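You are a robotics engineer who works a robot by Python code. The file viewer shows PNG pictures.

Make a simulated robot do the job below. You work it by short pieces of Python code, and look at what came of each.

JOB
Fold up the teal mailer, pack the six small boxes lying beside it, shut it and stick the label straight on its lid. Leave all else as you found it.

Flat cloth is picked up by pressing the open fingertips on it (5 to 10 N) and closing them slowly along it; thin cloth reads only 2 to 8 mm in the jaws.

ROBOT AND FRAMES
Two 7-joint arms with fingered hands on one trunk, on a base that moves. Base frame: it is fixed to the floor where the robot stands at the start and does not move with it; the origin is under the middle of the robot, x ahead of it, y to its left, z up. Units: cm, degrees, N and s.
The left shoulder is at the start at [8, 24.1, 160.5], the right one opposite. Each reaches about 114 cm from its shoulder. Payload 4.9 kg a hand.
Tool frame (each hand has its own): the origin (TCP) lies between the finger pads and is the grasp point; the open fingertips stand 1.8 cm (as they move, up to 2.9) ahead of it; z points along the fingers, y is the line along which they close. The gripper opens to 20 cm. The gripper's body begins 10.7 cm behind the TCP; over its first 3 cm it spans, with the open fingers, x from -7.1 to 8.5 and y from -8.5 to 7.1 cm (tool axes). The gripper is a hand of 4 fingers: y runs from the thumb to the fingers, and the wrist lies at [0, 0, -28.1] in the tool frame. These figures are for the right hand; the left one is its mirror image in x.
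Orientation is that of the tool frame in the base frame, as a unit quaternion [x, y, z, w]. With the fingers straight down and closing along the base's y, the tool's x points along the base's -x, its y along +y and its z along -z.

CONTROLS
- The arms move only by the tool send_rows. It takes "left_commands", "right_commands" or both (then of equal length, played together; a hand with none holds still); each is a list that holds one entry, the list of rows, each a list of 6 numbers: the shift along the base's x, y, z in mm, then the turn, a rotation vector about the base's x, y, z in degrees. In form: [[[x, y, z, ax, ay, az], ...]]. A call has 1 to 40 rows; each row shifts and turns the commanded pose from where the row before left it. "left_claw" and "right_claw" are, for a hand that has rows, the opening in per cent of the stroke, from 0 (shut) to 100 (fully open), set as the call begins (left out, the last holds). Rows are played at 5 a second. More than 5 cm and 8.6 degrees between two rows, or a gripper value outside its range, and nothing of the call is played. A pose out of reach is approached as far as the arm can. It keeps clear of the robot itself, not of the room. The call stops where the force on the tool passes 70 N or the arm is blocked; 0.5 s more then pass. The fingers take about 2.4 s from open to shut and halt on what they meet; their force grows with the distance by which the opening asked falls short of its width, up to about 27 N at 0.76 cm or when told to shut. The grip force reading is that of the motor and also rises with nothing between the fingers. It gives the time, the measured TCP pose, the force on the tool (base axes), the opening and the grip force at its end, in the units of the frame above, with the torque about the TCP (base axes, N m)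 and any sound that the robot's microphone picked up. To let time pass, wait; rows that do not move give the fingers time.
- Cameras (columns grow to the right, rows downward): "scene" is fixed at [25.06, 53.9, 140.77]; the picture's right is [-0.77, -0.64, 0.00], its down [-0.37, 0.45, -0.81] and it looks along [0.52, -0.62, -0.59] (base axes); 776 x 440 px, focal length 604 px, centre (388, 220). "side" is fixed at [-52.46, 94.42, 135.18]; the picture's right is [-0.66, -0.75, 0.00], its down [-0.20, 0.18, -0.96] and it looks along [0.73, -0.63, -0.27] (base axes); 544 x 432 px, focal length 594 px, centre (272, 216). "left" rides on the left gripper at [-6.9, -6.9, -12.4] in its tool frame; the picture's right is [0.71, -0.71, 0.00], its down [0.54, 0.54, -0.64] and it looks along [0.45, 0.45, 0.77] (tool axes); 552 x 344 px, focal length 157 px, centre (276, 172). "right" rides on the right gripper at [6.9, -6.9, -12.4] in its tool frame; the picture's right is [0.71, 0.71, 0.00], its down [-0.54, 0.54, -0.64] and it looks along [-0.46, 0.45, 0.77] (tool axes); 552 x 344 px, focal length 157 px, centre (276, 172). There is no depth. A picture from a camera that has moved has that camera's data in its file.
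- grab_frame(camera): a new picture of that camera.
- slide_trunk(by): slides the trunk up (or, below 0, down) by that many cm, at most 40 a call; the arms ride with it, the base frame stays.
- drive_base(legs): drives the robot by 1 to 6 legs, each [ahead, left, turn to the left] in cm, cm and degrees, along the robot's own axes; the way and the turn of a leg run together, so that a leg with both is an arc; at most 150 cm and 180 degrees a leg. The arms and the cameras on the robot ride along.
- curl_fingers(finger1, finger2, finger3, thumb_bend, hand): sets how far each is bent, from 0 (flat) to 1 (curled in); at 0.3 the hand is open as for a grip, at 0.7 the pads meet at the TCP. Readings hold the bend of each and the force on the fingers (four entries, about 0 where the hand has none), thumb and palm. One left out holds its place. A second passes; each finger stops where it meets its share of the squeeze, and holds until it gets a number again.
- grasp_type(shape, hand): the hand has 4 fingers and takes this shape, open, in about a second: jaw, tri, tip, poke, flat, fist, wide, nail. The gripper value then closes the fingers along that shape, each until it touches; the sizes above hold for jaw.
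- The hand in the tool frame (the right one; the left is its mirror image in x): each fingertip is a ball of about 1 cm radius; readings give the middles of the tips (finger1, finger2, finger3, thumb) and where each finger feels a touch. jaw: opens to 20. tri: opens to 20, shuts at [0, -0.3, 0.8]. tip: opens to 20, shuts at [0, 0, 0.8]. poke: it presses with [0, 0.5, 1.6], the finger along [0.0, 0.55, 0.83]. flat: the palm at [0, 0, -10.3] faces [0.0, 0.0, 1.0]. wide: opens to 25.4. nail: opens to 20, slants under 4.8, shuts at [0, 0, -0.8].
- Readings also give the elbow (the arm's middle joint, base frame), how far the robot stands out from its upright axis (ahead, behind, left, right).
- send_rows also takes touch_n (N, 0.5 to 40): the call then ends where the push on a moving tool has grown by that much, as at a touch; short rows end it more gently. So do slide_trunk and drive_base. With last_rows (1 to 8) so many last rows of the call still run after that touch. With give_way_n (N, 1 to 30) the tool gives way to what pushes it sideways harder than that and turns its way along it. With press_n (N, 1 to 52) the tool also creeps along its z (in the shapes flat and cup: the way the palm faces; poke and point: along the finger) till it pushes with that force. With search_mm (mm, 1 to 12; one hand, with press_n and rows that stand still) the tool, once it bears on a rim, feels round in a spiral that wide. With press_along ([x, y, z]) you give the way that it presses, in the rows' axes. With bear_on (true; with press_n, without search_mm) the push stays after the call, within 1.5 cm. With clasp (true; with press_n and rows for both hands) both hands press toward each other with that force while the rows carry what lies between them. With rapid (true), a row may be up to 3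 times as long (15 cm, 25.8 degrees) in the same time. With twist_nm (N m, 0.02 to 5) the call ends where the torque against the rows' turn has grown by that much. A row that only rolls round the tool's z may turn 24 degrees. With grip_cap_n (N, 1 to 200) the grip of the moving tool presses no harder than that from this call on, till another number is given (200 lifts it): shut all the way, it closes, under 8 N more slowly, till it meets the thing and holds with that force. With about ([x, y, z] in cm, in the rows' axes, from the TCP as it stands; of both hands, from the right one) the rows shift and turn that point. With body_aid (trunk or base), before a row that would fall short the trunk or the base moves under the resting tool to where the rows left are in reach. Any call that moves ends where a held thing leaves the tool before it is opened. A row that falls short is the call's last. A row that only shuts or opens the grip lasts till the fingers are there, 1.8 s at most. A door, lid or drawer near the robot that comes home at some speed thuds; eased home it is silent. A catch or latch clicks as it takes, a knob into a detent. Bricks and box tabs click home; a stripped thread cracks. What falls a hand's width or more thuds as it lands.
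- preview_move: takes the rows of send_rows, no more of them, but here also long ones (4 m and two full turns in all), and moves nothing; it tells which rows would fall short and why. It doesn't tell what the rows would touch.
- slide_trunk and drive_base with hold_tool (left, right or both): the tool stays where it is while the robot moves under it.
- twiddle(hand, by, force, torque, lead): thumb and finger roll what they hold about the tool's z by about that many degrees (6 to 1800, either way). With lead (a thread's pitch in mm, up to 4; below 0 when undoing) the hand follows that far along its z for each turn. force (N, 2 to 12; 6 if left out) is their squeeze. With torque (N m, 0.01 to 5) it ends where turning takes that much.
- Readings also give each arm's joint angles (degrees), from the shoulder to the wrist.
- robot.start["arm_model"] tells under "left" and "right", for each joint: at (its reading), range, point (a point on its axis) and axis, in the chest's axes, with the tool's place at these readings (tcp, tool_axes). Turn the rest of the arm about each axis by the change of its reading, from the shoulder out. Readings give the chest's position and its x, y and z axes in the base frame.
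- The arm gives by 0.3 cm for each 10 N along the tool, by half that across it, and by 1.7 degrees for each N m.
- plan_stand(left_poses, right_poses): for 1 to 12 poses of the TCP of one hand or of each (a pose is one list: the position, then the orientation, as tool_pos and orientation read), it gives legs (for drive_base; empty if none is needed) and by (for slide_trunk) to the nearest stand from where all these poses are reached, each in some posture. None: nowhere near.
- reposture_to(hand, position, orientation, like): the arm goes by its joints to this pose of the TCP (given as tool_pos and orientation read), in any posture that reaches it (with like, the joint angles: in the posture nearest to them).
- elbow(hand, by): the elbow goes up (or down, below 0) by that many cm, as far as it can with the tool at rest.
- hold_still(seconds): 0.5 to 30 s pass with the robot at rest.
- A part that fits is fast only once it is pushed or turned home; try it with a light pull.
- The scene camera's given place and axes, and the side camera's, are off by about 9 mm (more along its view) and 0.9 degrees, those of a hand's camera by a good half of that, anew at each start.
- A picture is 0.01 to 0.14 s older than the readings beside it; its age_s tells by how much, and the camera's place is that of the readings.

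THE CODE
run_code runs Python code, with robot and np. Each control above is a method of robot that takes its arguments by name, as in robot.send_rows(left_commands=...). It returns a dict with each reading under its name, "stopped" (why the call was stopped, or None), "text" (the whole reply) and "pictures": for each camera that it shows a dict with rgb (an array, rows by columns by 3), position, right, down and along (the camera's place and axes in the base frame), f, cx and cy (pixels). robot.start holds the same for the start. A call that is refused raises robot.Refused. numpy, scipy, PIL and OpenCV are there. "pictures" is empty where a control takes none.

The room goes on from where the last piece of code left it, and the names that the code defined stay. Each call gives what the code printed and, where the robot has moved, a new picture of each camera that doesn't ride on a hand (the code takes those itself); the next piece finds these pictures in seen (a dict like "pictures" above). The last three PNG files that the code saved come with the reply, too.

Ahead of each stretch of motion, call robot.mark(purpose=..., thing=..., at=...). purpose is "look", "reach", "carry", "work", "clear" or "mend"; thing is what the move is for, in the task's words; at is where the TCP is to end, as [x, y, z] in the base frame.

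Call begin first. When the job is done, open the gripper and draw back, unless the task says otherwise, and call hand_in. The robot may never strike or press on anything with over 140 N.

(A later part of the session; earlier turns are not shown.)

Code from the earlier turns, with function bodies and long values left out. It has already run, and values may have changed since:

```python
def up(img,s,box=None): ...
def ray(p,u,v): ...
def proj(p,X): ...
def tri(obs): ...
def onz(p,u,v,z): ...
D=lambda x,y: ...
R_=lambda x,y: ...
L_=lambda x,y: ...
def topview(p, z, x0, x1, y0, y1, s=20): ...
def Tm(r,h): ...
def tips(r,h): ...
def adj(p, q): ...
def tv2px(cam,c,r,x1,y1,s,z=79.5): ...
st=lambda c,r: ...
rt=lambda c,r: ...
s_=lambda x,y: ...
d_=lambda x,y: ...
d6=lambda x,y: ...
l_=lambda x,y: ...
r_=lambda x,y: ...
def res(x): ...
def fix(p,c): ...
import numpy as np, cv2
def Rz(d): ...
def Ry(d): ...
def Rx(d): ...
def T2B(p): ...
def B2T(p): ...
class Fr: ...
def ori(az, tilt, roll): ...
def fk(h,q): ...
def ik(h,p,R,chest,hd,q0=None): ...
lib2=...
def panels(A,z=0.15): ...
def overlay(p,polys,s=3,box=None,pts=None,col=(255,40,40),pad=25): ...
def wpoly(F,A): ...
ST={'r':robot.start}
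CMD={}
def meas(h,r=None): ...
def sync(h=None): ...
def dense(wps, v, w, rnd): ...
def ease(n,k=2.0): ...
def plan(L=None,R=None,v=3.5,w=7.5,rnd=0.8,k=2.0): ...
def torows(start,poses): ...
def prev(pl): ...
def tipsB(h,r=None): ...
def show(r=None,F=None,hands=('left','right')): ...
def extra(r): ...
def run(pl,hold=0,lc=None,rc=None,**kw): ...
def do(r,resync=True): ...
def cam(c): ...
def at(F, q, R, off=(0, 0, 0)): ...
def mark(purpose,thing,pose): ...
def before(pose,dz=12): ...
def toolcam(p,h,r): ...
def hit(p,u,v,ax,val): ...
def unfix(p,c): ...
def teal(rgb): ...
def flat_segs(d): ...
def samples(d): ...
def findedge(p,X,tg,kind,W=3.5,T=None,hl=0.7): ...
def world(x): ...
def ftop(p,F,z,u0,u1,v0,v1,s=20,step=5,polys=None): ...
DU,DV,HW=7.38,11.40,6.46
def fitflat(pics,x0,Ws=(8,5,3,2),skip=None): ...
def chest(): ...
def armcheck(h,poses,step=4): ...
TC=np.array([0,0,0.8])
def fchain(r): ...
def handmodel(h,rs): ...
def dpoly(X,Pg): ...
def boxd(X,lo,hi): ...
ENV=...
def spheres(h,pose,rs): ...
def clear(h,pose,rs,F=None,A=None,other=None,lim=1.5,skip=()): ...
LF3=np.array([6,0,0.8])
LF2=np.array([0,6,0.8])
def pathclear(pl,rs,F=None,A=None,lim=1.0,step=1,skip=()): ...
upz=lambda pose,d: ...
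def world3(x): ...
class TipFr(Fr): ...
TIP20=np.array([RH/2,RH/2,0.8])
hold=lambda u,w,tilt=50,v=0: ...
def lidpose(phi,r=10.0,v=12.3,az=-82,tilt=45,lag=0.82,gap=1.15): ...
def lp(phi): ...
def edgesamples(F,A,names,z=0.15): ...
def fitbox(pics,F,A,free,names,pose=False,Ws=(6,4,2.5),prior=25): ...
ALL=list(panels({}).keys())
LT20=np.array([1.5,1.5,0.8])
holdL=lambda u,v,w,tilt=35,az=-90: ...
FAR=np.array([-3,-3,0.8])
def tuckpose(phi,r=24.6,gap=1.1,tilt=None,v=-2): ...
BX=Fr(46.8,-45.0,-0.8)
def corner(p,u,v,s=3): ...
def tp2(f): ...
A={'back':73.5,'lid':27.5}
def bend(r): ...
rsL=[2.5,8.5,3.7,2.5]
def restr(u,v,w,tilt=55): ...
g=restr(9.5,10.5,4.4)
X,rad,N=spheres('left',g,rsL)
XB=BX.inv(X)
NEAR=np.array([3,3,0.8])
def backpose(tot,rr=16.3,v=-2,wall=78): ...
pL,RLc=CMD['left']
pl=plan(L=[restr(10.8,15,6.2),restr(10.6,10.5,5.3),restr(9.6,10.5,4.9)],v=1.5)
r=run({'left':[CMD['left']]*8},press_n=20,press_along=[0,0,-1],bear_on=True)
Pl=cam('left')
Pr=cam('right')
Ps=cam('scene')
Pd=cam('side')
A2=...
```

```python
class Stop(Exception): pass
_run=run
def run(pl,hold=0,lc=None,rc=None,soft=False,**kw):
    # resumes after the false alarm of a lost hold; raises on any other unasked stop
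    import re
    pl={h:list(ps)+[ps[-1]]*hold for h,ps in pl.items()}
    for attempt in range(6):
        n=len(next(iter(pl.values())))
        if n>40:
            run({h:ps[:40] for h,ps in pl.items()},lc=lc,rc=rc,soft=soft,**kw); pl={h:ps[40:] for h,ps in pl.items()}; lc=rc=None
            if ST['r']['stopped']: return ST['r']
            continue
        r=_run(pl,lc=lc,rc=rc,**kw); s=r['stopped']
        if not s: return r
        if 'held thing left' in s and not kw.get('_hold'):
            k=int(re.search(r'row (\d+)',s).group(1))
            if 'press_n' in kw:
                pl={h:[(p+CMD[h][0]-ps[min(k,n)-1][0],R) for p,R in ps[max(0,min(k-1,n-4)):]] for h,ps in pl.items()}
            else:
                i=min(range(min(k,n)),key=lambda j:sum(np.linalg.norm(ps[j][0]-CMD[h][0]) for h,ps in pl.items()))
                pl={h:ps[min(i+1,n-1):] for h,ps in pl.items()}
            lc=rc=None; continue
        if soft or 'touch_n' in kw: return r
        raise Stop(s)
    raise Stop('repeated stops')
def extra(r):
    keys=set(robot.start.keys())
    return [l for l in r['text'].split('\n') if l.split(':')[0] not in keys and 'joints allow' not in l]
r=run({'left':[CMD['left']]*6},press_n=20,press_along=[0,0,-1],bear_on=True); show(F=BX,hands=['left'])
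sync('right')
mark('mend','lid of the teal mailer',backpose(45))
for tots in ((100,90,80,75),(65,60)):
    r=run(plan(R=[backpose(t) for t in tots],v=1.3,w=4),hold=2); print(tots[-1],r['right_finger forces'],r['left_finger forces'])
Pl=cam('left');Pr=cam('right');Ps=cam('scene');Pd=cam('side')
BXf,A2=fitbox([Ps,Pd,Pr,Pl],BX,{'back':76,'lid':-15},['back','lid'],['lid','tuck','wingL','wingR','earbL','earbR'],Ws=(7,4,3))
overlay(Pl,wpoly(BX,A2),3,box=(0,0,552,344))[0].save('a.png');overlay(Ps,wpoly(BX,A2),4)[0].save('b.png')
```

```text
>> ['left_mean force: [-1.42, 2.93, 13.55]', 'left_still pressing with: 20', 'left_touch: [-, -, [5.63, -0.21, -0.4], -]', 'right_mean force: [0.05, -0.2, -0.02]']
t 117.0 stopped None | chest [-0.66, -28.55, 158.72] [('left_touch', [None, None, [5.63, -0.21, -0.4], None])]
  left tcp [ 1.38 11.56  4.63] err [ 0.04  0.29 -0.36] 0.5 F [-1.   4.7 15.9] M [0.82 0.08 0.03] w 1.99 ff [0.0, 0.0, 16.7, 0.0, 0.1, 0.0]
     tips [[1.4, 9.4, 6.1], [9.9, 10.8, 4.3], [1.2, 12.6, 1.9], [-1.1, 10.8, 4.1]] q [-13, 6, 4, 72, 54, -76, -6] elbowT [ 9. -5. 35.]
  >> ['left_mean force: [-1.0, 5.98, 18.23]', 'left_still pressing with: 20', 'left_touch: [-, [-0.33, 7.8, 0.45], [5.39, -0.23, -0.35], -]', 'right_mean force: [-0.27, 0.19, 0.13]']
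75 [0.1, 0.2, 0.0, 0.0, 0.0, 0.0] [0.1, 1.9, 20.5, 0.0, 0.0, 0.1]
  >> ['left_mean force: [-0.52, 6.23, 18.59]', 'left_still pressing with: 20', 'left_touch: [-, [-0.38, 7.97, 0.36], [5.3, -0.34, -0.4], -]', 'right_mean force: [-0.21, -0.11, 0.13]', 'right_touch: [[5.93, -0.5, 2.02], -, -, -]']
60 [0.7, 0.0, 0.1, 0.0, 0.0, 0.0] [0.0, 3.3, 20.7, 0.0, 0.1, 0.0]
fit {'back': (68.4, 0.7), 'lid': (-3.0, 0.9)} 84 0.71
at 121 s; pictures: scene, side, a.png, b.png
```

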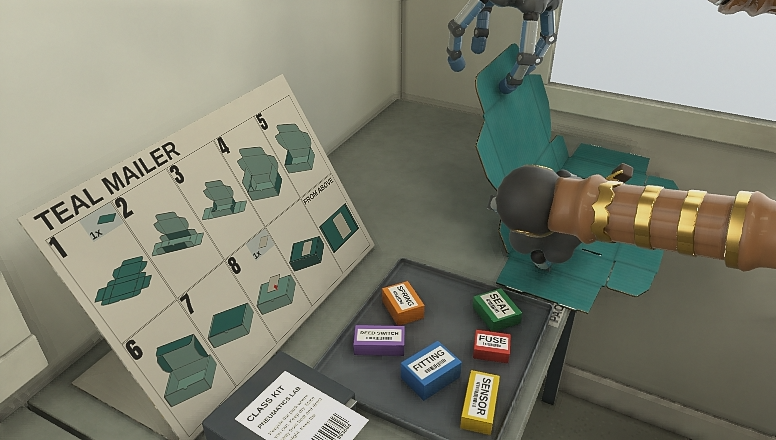

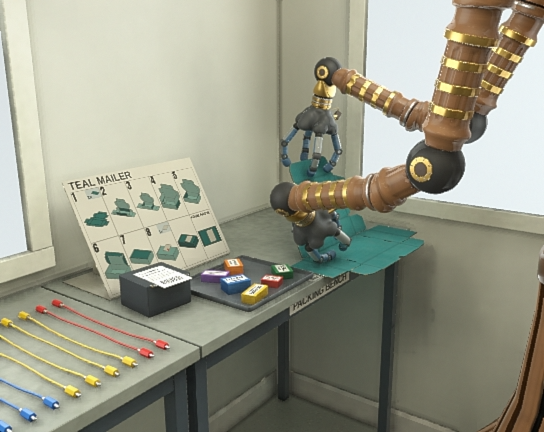

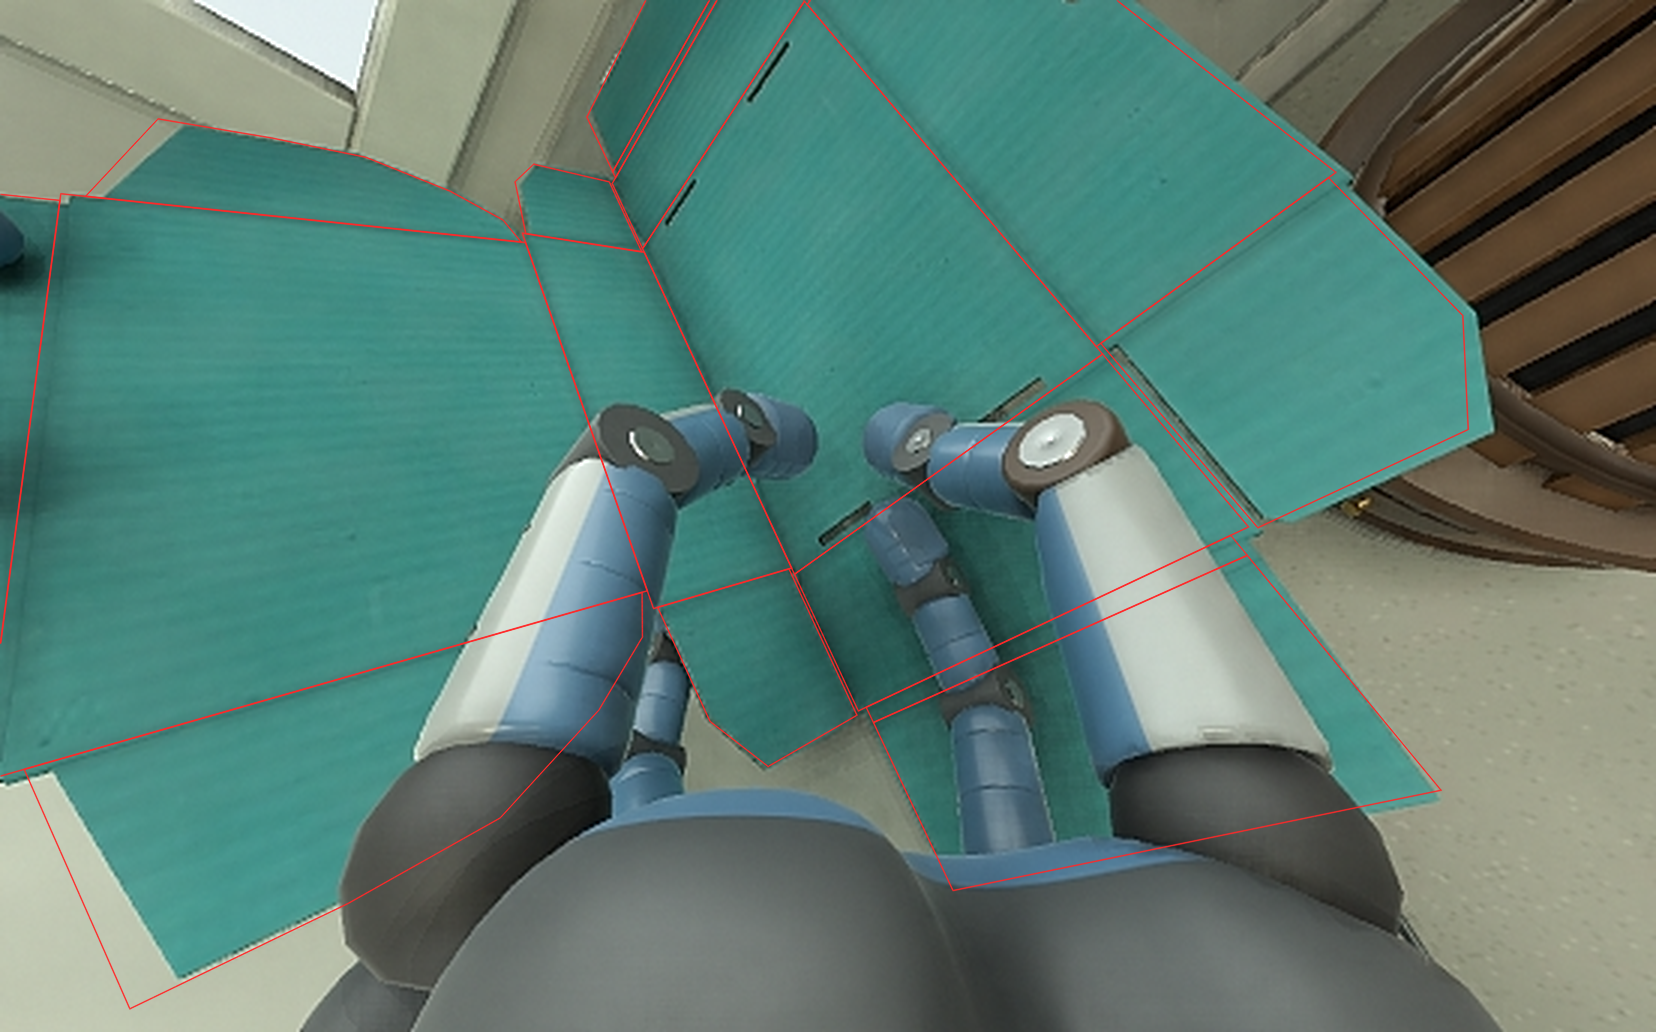

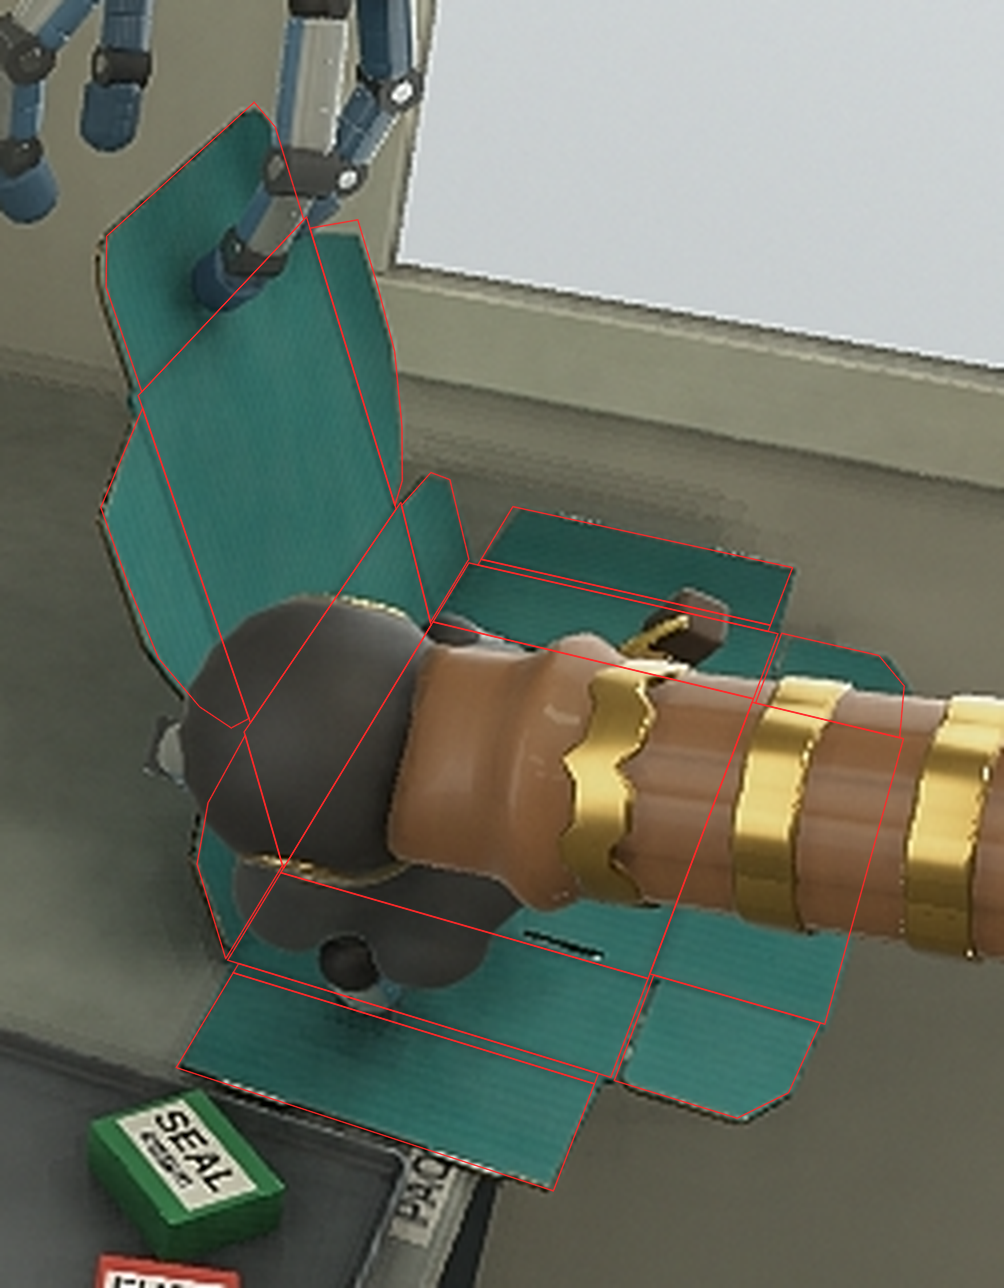

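```python
lib2=lib2.replace("[[.2,0],[.7,t*1.7],[2.7,t*3.6],[5.8,t*5.4],[9,t*5.7],[12.3,t*5.7],[13.9,0]]","[[.2,0],[1.1,t*1.9],[3.4,t*3.95],[6.5,t*5.65],[11.6,t*5.65],[13.6,0]]").replace("DU,DV,HW=7.42,11.52,6.45","DU,DV,HW=7.39,11.48,6.46").replace("VE=11.3; VL=10.45; LL=14.45; LT=5.9; HS=6.55; SP=0.75; LI=6.3; UI=6.85","VE=11.17; VL=10.4; LL=14.45; LT=5.87; HS=6.5; SP=0.65; LI=6.35; UI=6.95")
exec(lib2); NS={}
bp=lambda t:backpose(t,wall=68)
for tots in ((55,48),(41,35)):
    r=run(plan(R=[bp(t) for t in tots],v=1.3,w=4),hold=2); print(tots[-1],r['right_finger forces'],r['left_finger forces'])
Pl=cam('left');Pr=cam('right');Ps=cam('scene');Pd=cam('side')
BXf,A2=fitbox([Ps,Pd,Pr,Pl],BX,{'back':66,'lid':-30},['back','lid'],['lid','tuck','wingL','wingR','earbL','earbR'],Ws=(7,4,3))
overlay(Pl,wpoly(BX,A2),3,box=(0,0,552,344))[0].save('a.png');overlay(Ps,wpoly(BX,A2),4)[0].save('b.png')
```

```text
>> ['left_mean force: [-0.25, 6.51, 18.82]', 'left_still pressing with: 20', 'left_touch: [-, [-0.33, 7.89, 0.35], [5.36, -0.36, -0.3], -]', 'right_mean force: [-0.53, -0.3, 0.92]', 'right_touch: [[6.05, -0.57, 1.85], -, -, -]']
48 [0.7, 0.1, 0.0, 0.0, 0.0, 0.0] [0.0, 3.3, 20.5, 0.0, 0.1, 0.0]
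  >> ['left_mean force: [1.21, 6.82, 18.37]', 'left_still pressing with: 20', 'left_touch: [-, [-0.23, 8.01, 0.5], [5.41, -0.3, -0.41], -]', 'right_mean force: [-0.81, -0.03, 0.46]', 'right_touch: [[5.88, -0.62, 1.9], [-0.6, 6.0, 2.0], -, -]']
35 [0.4, 0.6, 0.1, 0.0, 0.0, 0.1] [0.1, 5.7, 19.6, 0.0, 0.0, 0.1]
fit {'back': (65.2, 0.5), 'lid': (-29.5, 0.6)} 100 0.63
at 124 s; pictures: scene, side, a.png, b.png
```

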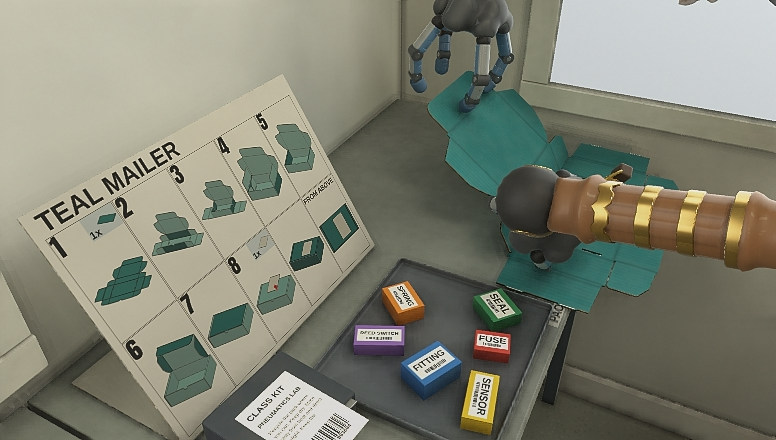

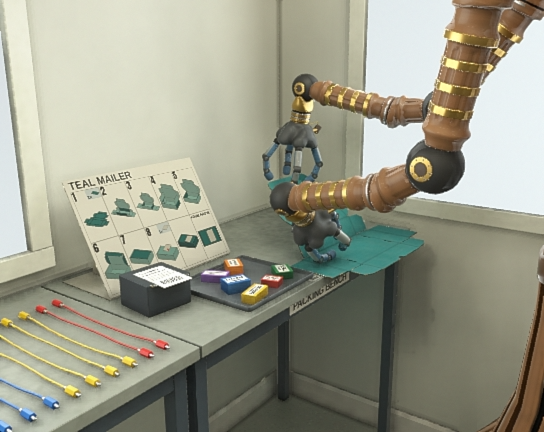

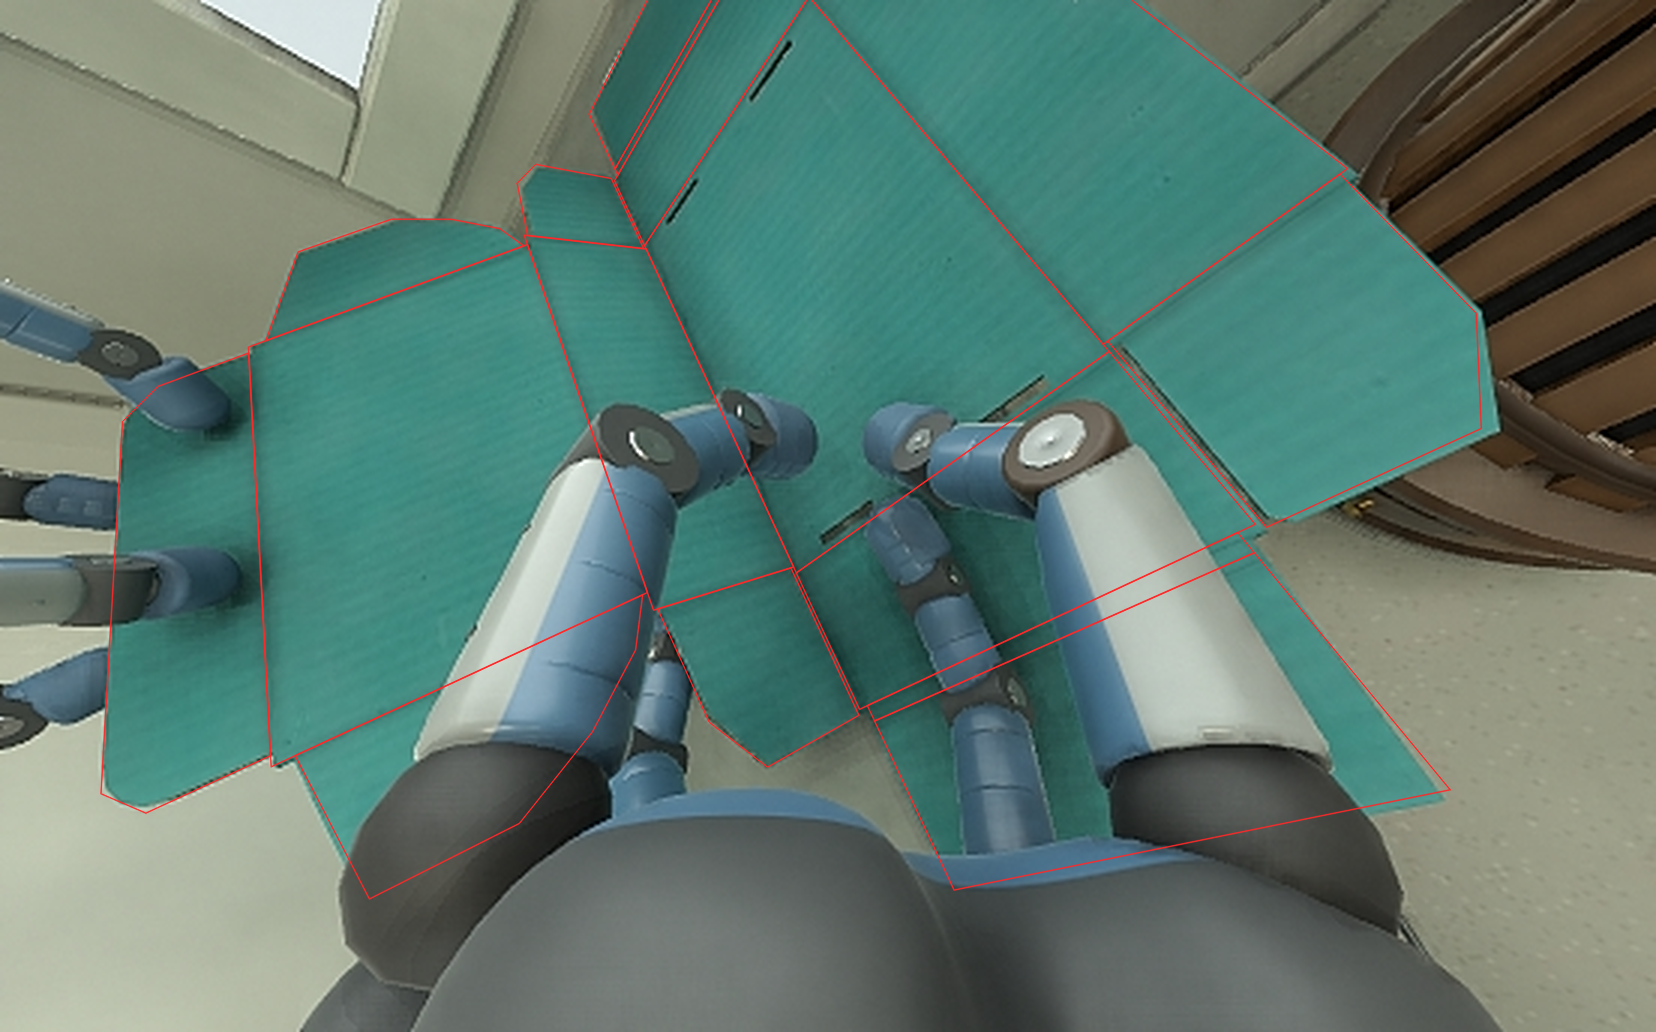

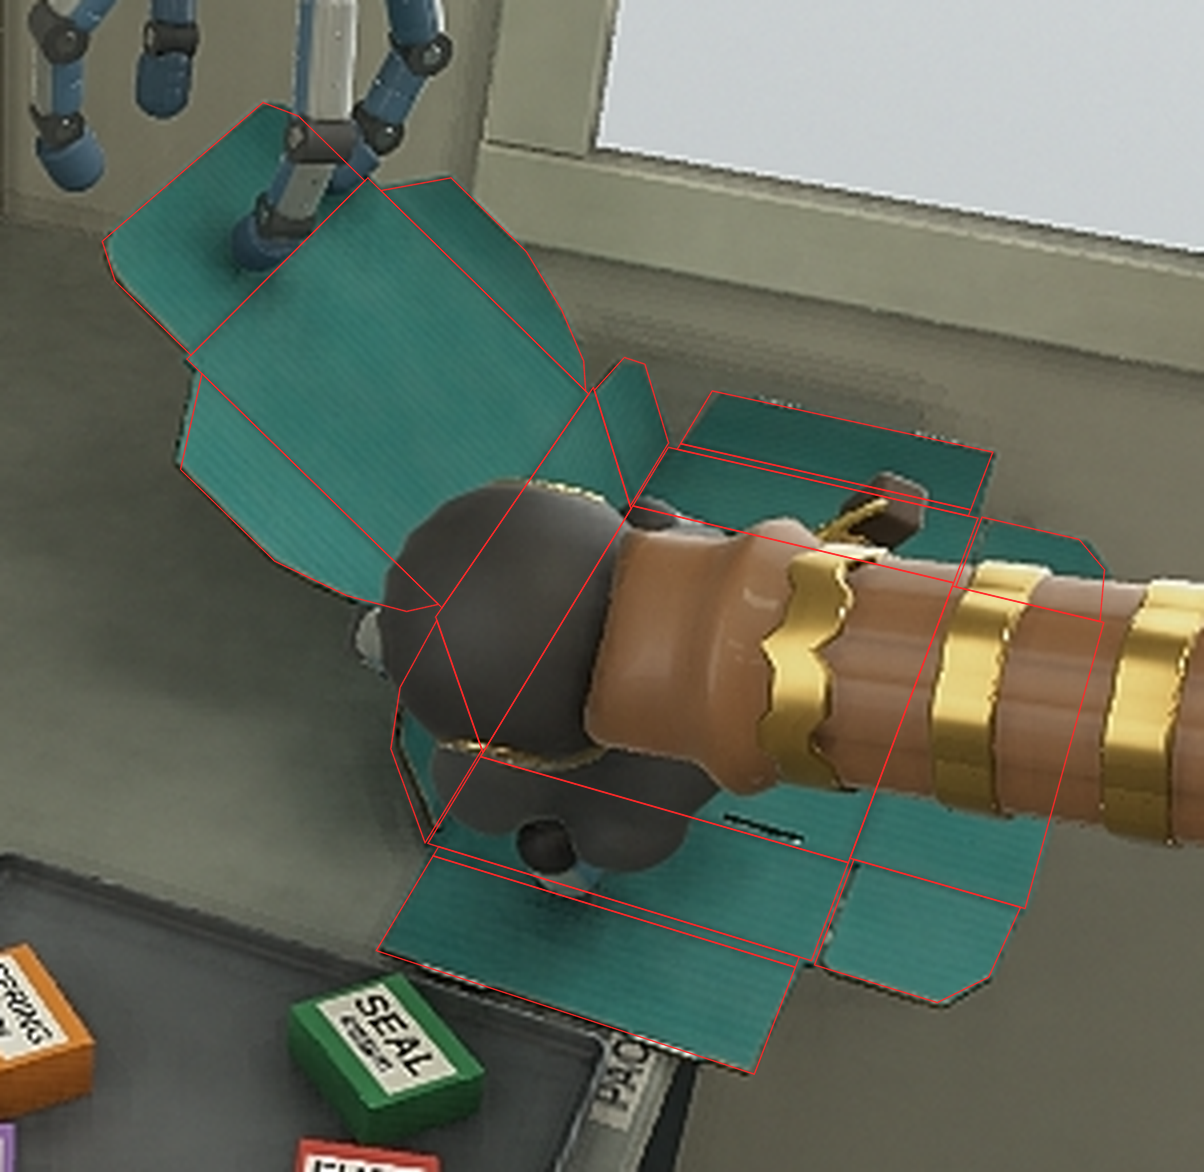

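```python
mark('clear','lid of the teal mailer',bp(85))
r=run(plan(R=[bp(t) for t in (45,58,72,85)],v=2.0,w=4),hold=1)
Pl=cam('left');Pr=cam('right');Ps=cam('scene');Pd=cam('side')
for l0 in (-5,3,12):
    BXf,A2=fitbox([Ps,Pd,Pr,Pl],BX,{'back':72,'lid':l0},['back','lid'],['lid','tuck','wingL','wingR','earbL','earbR'],Ws=(7,4,3))
show(F=BX)
up(Ps['rgb'],4,(440,0,700,320)).save('b.png')
```

```text
>> ['left_still pressing with: 20', 'left_touch: [-, -, [5.33, -0.32, -0.43], -]', 'stopped in row 8 (left hand): the held thing left the tool; the commanded pose is now the measured one']
  >> ['left_still pressing with: 20', 'left_touch: [-, -, [5.26, -0.17, -0.39], -]']
fit {'back': (74.4, 0.6), 'lid': (-6.3, 1.0)} 99 0.65
fit {'back': (74.4, 0.6), 'lid': (-6.3, 1.0)} 99 0.65
fit {'back': (75.5, 0.9), 'lid': (8.3, 1.2)} 55 0.82
t 127.3 stopped None | chest [-0.53, -28.46, 158.66] [('left_touch', [None, None, [5.26, -0.17, -0.39], None])]
  left tcp [ 1.56 11.74  4.28] err [ 0.21  0.47 -0.71] 0.9 F [-1.6  5.8 20.6] M [0.99 0.11 0.07] w 1.99 ff [0.0, 0.0, 19.9, 0.0, 0.0, 0.1]
     tips [[1.5, 9.6, 5.8], [10.0, 11.1, 3.9], [1.4, 12.7, 2.0], [-0.9, 11.0, 3.8]] q [-13, 6, 4, 72, 53, -76, -6] elbowT [ 9. -5. 35.]
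  right tcp [13.65 -1.89 24.48] err [-0.1   0.11 -0.04] 0.4 F [-0.6  0.8 -0.3] M [0.01 0.02 0.02] w 10.0 ff [0.0, 0.1, 0.1, 0.1, 0.0, 0.0]
     tips [[9.9, -6.2, 22.3], [9.8, 2.3, 22.5], [17.9, 2.4, 25.0], [18.0, -6.1, 25.1]] q [-2, 11, -4, 107, -1, -101, -129] elbowT [ 14. -51.  36.]
at 127 s; pictures: scene, side, b.png
```

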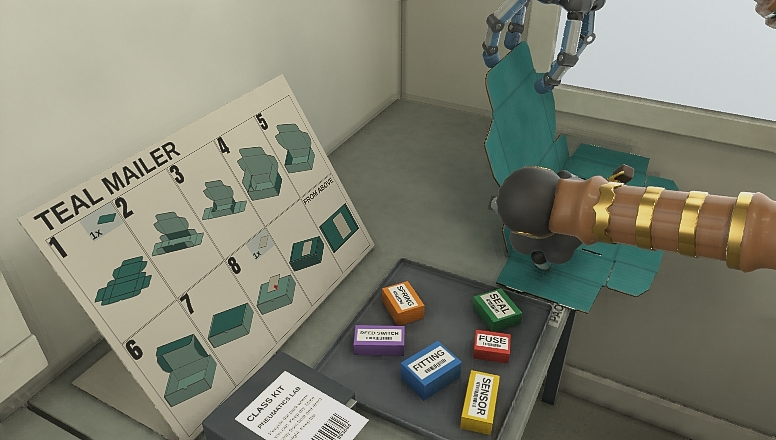

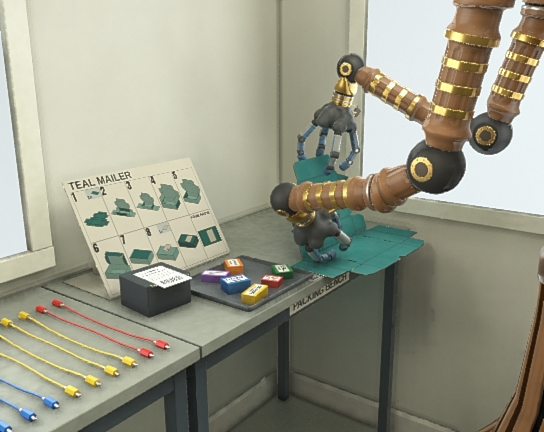

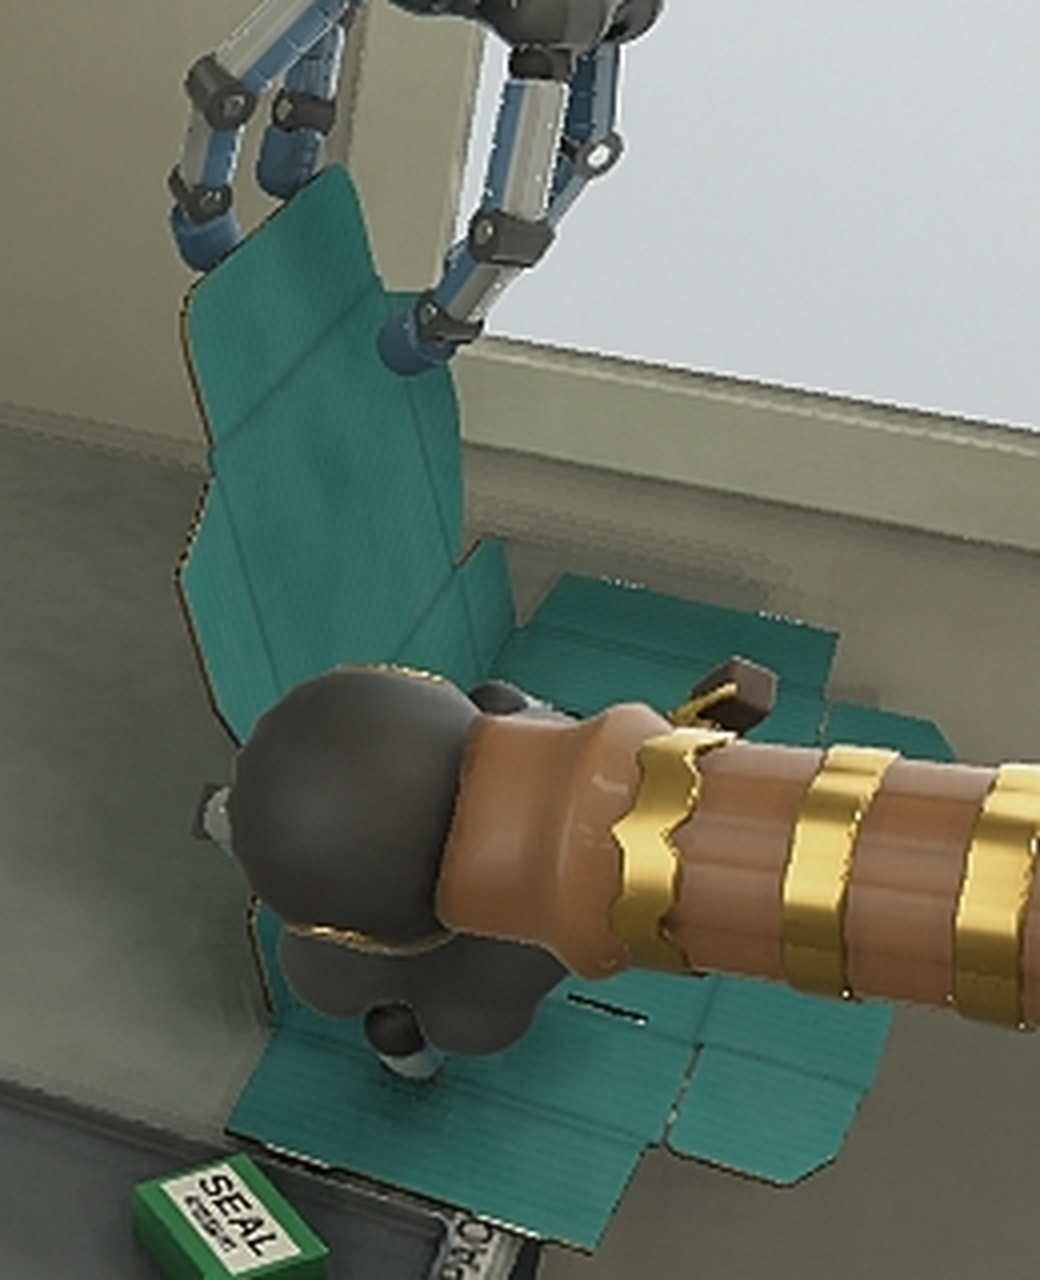

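```python
import inspect
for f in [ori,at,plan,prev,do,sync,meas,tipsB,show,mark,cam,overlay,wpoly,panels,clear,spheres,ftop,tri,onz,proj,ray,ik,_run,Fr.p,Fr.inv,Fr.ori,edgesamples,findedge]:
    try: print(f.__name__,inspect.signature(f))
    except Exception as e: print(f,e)
print(TIP20,LT20,TC,FAR,NEAR,LF2,LF3)
print(ALL); print(ENV if len(str(ENV))<1500 else type(ENV))
print({k:v for k,v in ST['r'].items() if k not in ('text','pictures')})
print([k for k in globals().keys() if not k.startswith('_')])
pcs={n:cam(n) for n in ['scene','side','left','right']}
up(pcs['scene']['rgb'],1.6).save('s.png'); up(pcs['left']['rgb'],2).save('l.png'); up(pcs['right']['rgb'],2).save('r.png')
```

```text
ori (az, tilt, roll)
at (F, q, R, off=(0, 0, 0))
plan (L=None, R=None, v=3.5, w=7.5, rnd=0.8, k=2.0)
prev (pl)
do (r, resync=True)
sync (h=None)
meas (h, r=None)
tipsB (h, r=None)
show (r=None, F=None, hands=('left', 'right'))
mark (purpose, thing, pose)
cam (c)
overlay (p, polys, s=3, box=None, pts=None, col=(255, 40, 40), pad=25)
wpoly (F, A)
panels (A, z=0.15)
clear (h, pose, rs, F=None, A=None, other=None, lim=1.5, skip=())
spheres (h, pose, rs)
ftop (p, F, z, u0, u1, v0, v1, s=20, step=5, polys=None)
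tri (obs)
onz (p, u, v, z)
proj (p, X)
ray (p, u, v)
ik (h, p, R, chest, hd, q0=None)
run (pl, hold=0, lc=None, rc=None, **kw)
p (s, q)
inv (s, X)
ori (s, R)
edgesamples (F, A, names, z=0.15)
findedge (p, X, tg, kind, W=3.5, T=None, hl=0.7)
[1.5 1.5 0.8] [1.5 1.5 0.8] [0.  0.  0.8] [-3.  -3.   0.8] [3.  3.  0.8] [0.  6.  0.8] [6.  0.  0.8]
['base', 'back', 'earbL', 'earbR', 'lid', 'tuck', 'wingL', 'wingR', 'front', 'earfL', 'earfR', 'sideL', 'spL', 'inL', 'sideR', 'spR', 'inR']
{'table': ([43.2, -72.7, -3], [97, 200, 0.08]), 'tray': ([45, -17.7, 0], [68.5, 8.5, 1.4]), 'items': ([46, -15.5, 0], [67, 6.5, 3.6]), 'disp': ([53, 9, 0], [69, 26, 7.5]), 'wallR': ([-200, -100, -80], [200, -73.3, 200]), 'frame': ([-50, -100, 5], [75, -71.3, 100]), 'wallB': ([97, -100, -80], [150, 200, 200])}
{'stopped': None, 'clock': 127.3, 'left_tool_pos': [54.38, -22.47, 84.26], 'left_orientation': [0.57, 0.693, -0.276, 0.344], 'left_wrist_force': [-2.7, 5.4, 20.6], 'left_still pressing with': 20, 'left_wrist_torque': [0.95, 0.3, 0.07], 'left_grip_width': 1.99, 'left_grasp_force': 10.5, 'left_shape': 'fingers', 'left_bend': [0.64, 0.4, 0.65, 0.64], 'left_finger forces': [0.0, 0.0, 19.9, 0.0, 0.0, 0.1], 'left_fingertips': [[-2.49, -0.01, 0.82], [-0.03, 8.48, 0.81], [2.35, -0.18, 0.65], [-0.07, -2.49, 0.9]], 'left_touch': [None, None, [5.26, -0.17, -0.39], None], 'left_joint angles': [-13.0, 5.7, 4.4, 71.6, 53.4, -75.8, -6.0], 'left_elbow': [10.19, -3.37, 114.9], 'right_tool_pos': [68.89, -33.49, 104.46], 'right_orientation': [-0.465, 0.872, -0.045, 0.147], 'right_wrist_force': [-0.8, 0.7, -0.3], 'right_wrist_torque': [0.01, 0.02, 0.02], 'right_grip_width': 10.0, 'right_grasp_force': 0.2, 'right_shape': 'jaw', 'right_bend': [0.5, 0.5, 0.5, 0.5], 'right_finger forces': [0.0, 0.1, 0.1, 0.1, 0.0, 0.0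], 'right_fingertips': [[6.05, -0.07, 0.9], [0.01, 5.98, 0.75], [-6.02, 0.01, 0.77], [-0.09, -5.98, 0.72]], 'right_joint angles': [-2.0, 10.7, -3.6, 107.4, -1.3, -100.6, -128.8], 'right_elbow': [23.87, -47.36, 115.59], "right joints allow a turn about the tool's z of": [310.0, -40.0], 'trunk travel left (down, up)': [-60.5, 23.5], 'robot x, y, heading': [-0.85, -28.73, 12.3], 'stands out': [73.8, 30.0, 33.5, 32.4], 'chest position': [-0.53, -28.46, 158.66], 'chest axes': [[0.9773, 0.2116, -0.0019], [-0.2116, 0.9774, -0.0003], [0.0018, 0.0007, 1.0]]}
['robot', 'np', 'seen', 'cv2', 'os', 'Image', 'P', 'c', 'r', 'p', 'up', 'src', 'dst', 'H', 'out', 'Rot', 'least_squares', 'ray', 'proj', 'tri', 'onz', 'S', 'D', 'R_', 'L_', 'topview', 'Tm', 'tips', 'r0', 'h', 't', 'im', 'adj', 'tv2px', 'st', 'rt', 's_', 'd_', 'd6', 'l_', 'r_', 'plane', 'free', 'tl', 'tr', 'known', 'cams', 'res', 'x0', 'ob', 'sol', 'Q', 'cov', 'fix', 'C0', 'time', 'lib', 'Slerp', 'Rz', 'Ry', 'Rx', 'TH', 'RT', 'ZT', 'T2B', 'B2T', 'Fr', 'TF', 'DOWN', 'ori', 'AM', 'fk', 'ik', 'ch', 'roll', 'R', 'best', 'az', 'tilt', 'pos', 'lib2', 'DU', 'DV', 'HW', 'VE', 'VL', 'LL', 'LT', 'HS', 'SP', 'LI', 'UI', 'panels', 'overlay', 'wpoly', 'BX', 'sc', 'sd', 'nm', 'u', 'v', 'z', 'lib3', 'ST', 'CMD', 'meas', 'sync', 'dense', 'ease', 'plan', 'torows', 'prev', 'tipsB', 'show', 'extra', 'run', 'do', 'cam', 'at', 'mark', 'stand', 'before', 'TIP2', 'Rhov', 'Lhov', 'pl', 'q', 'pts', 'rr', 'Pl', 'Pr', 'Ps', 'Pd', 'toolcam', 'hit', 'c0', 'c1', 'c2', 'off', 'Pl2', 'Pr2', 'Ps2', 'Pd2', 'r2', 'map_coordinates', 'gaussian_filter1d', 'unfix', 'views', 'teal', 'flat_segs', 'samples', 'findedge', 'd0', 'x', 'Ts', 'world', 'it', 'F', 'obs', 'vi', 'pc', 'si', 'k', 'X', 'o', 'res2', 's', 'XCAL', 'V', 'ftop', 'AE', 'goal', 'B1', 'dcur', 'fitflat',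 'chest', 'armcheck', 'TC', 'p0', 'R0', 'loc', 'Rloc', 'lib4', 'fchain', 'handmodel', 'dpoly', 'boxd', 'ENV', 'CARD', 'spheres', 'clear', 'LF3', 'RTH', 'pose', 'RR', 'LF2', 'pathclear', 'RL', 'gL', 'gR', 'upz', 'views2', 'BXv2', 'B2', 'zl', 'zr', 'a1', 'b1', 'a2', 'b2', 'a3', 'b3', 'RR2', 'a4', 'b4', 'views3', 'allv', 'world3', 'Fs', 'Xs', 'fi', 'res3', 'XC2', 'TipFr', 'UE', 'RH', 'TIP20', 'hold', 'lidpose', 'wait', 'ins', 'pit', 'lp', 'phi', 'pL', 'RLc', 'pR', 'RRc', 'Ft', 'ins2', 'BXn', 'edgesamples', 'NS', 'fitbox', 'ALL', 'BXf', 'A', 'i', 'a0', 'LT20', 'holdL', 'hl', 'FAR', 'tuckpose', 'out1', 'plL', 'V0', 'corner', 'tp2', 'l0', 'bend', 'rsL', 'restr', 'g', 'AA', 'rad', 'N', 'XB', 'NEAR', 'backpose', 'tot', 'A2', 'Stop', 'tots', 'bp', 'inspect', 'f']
at 127 s; pictures: s.png, l.png, r.png
```

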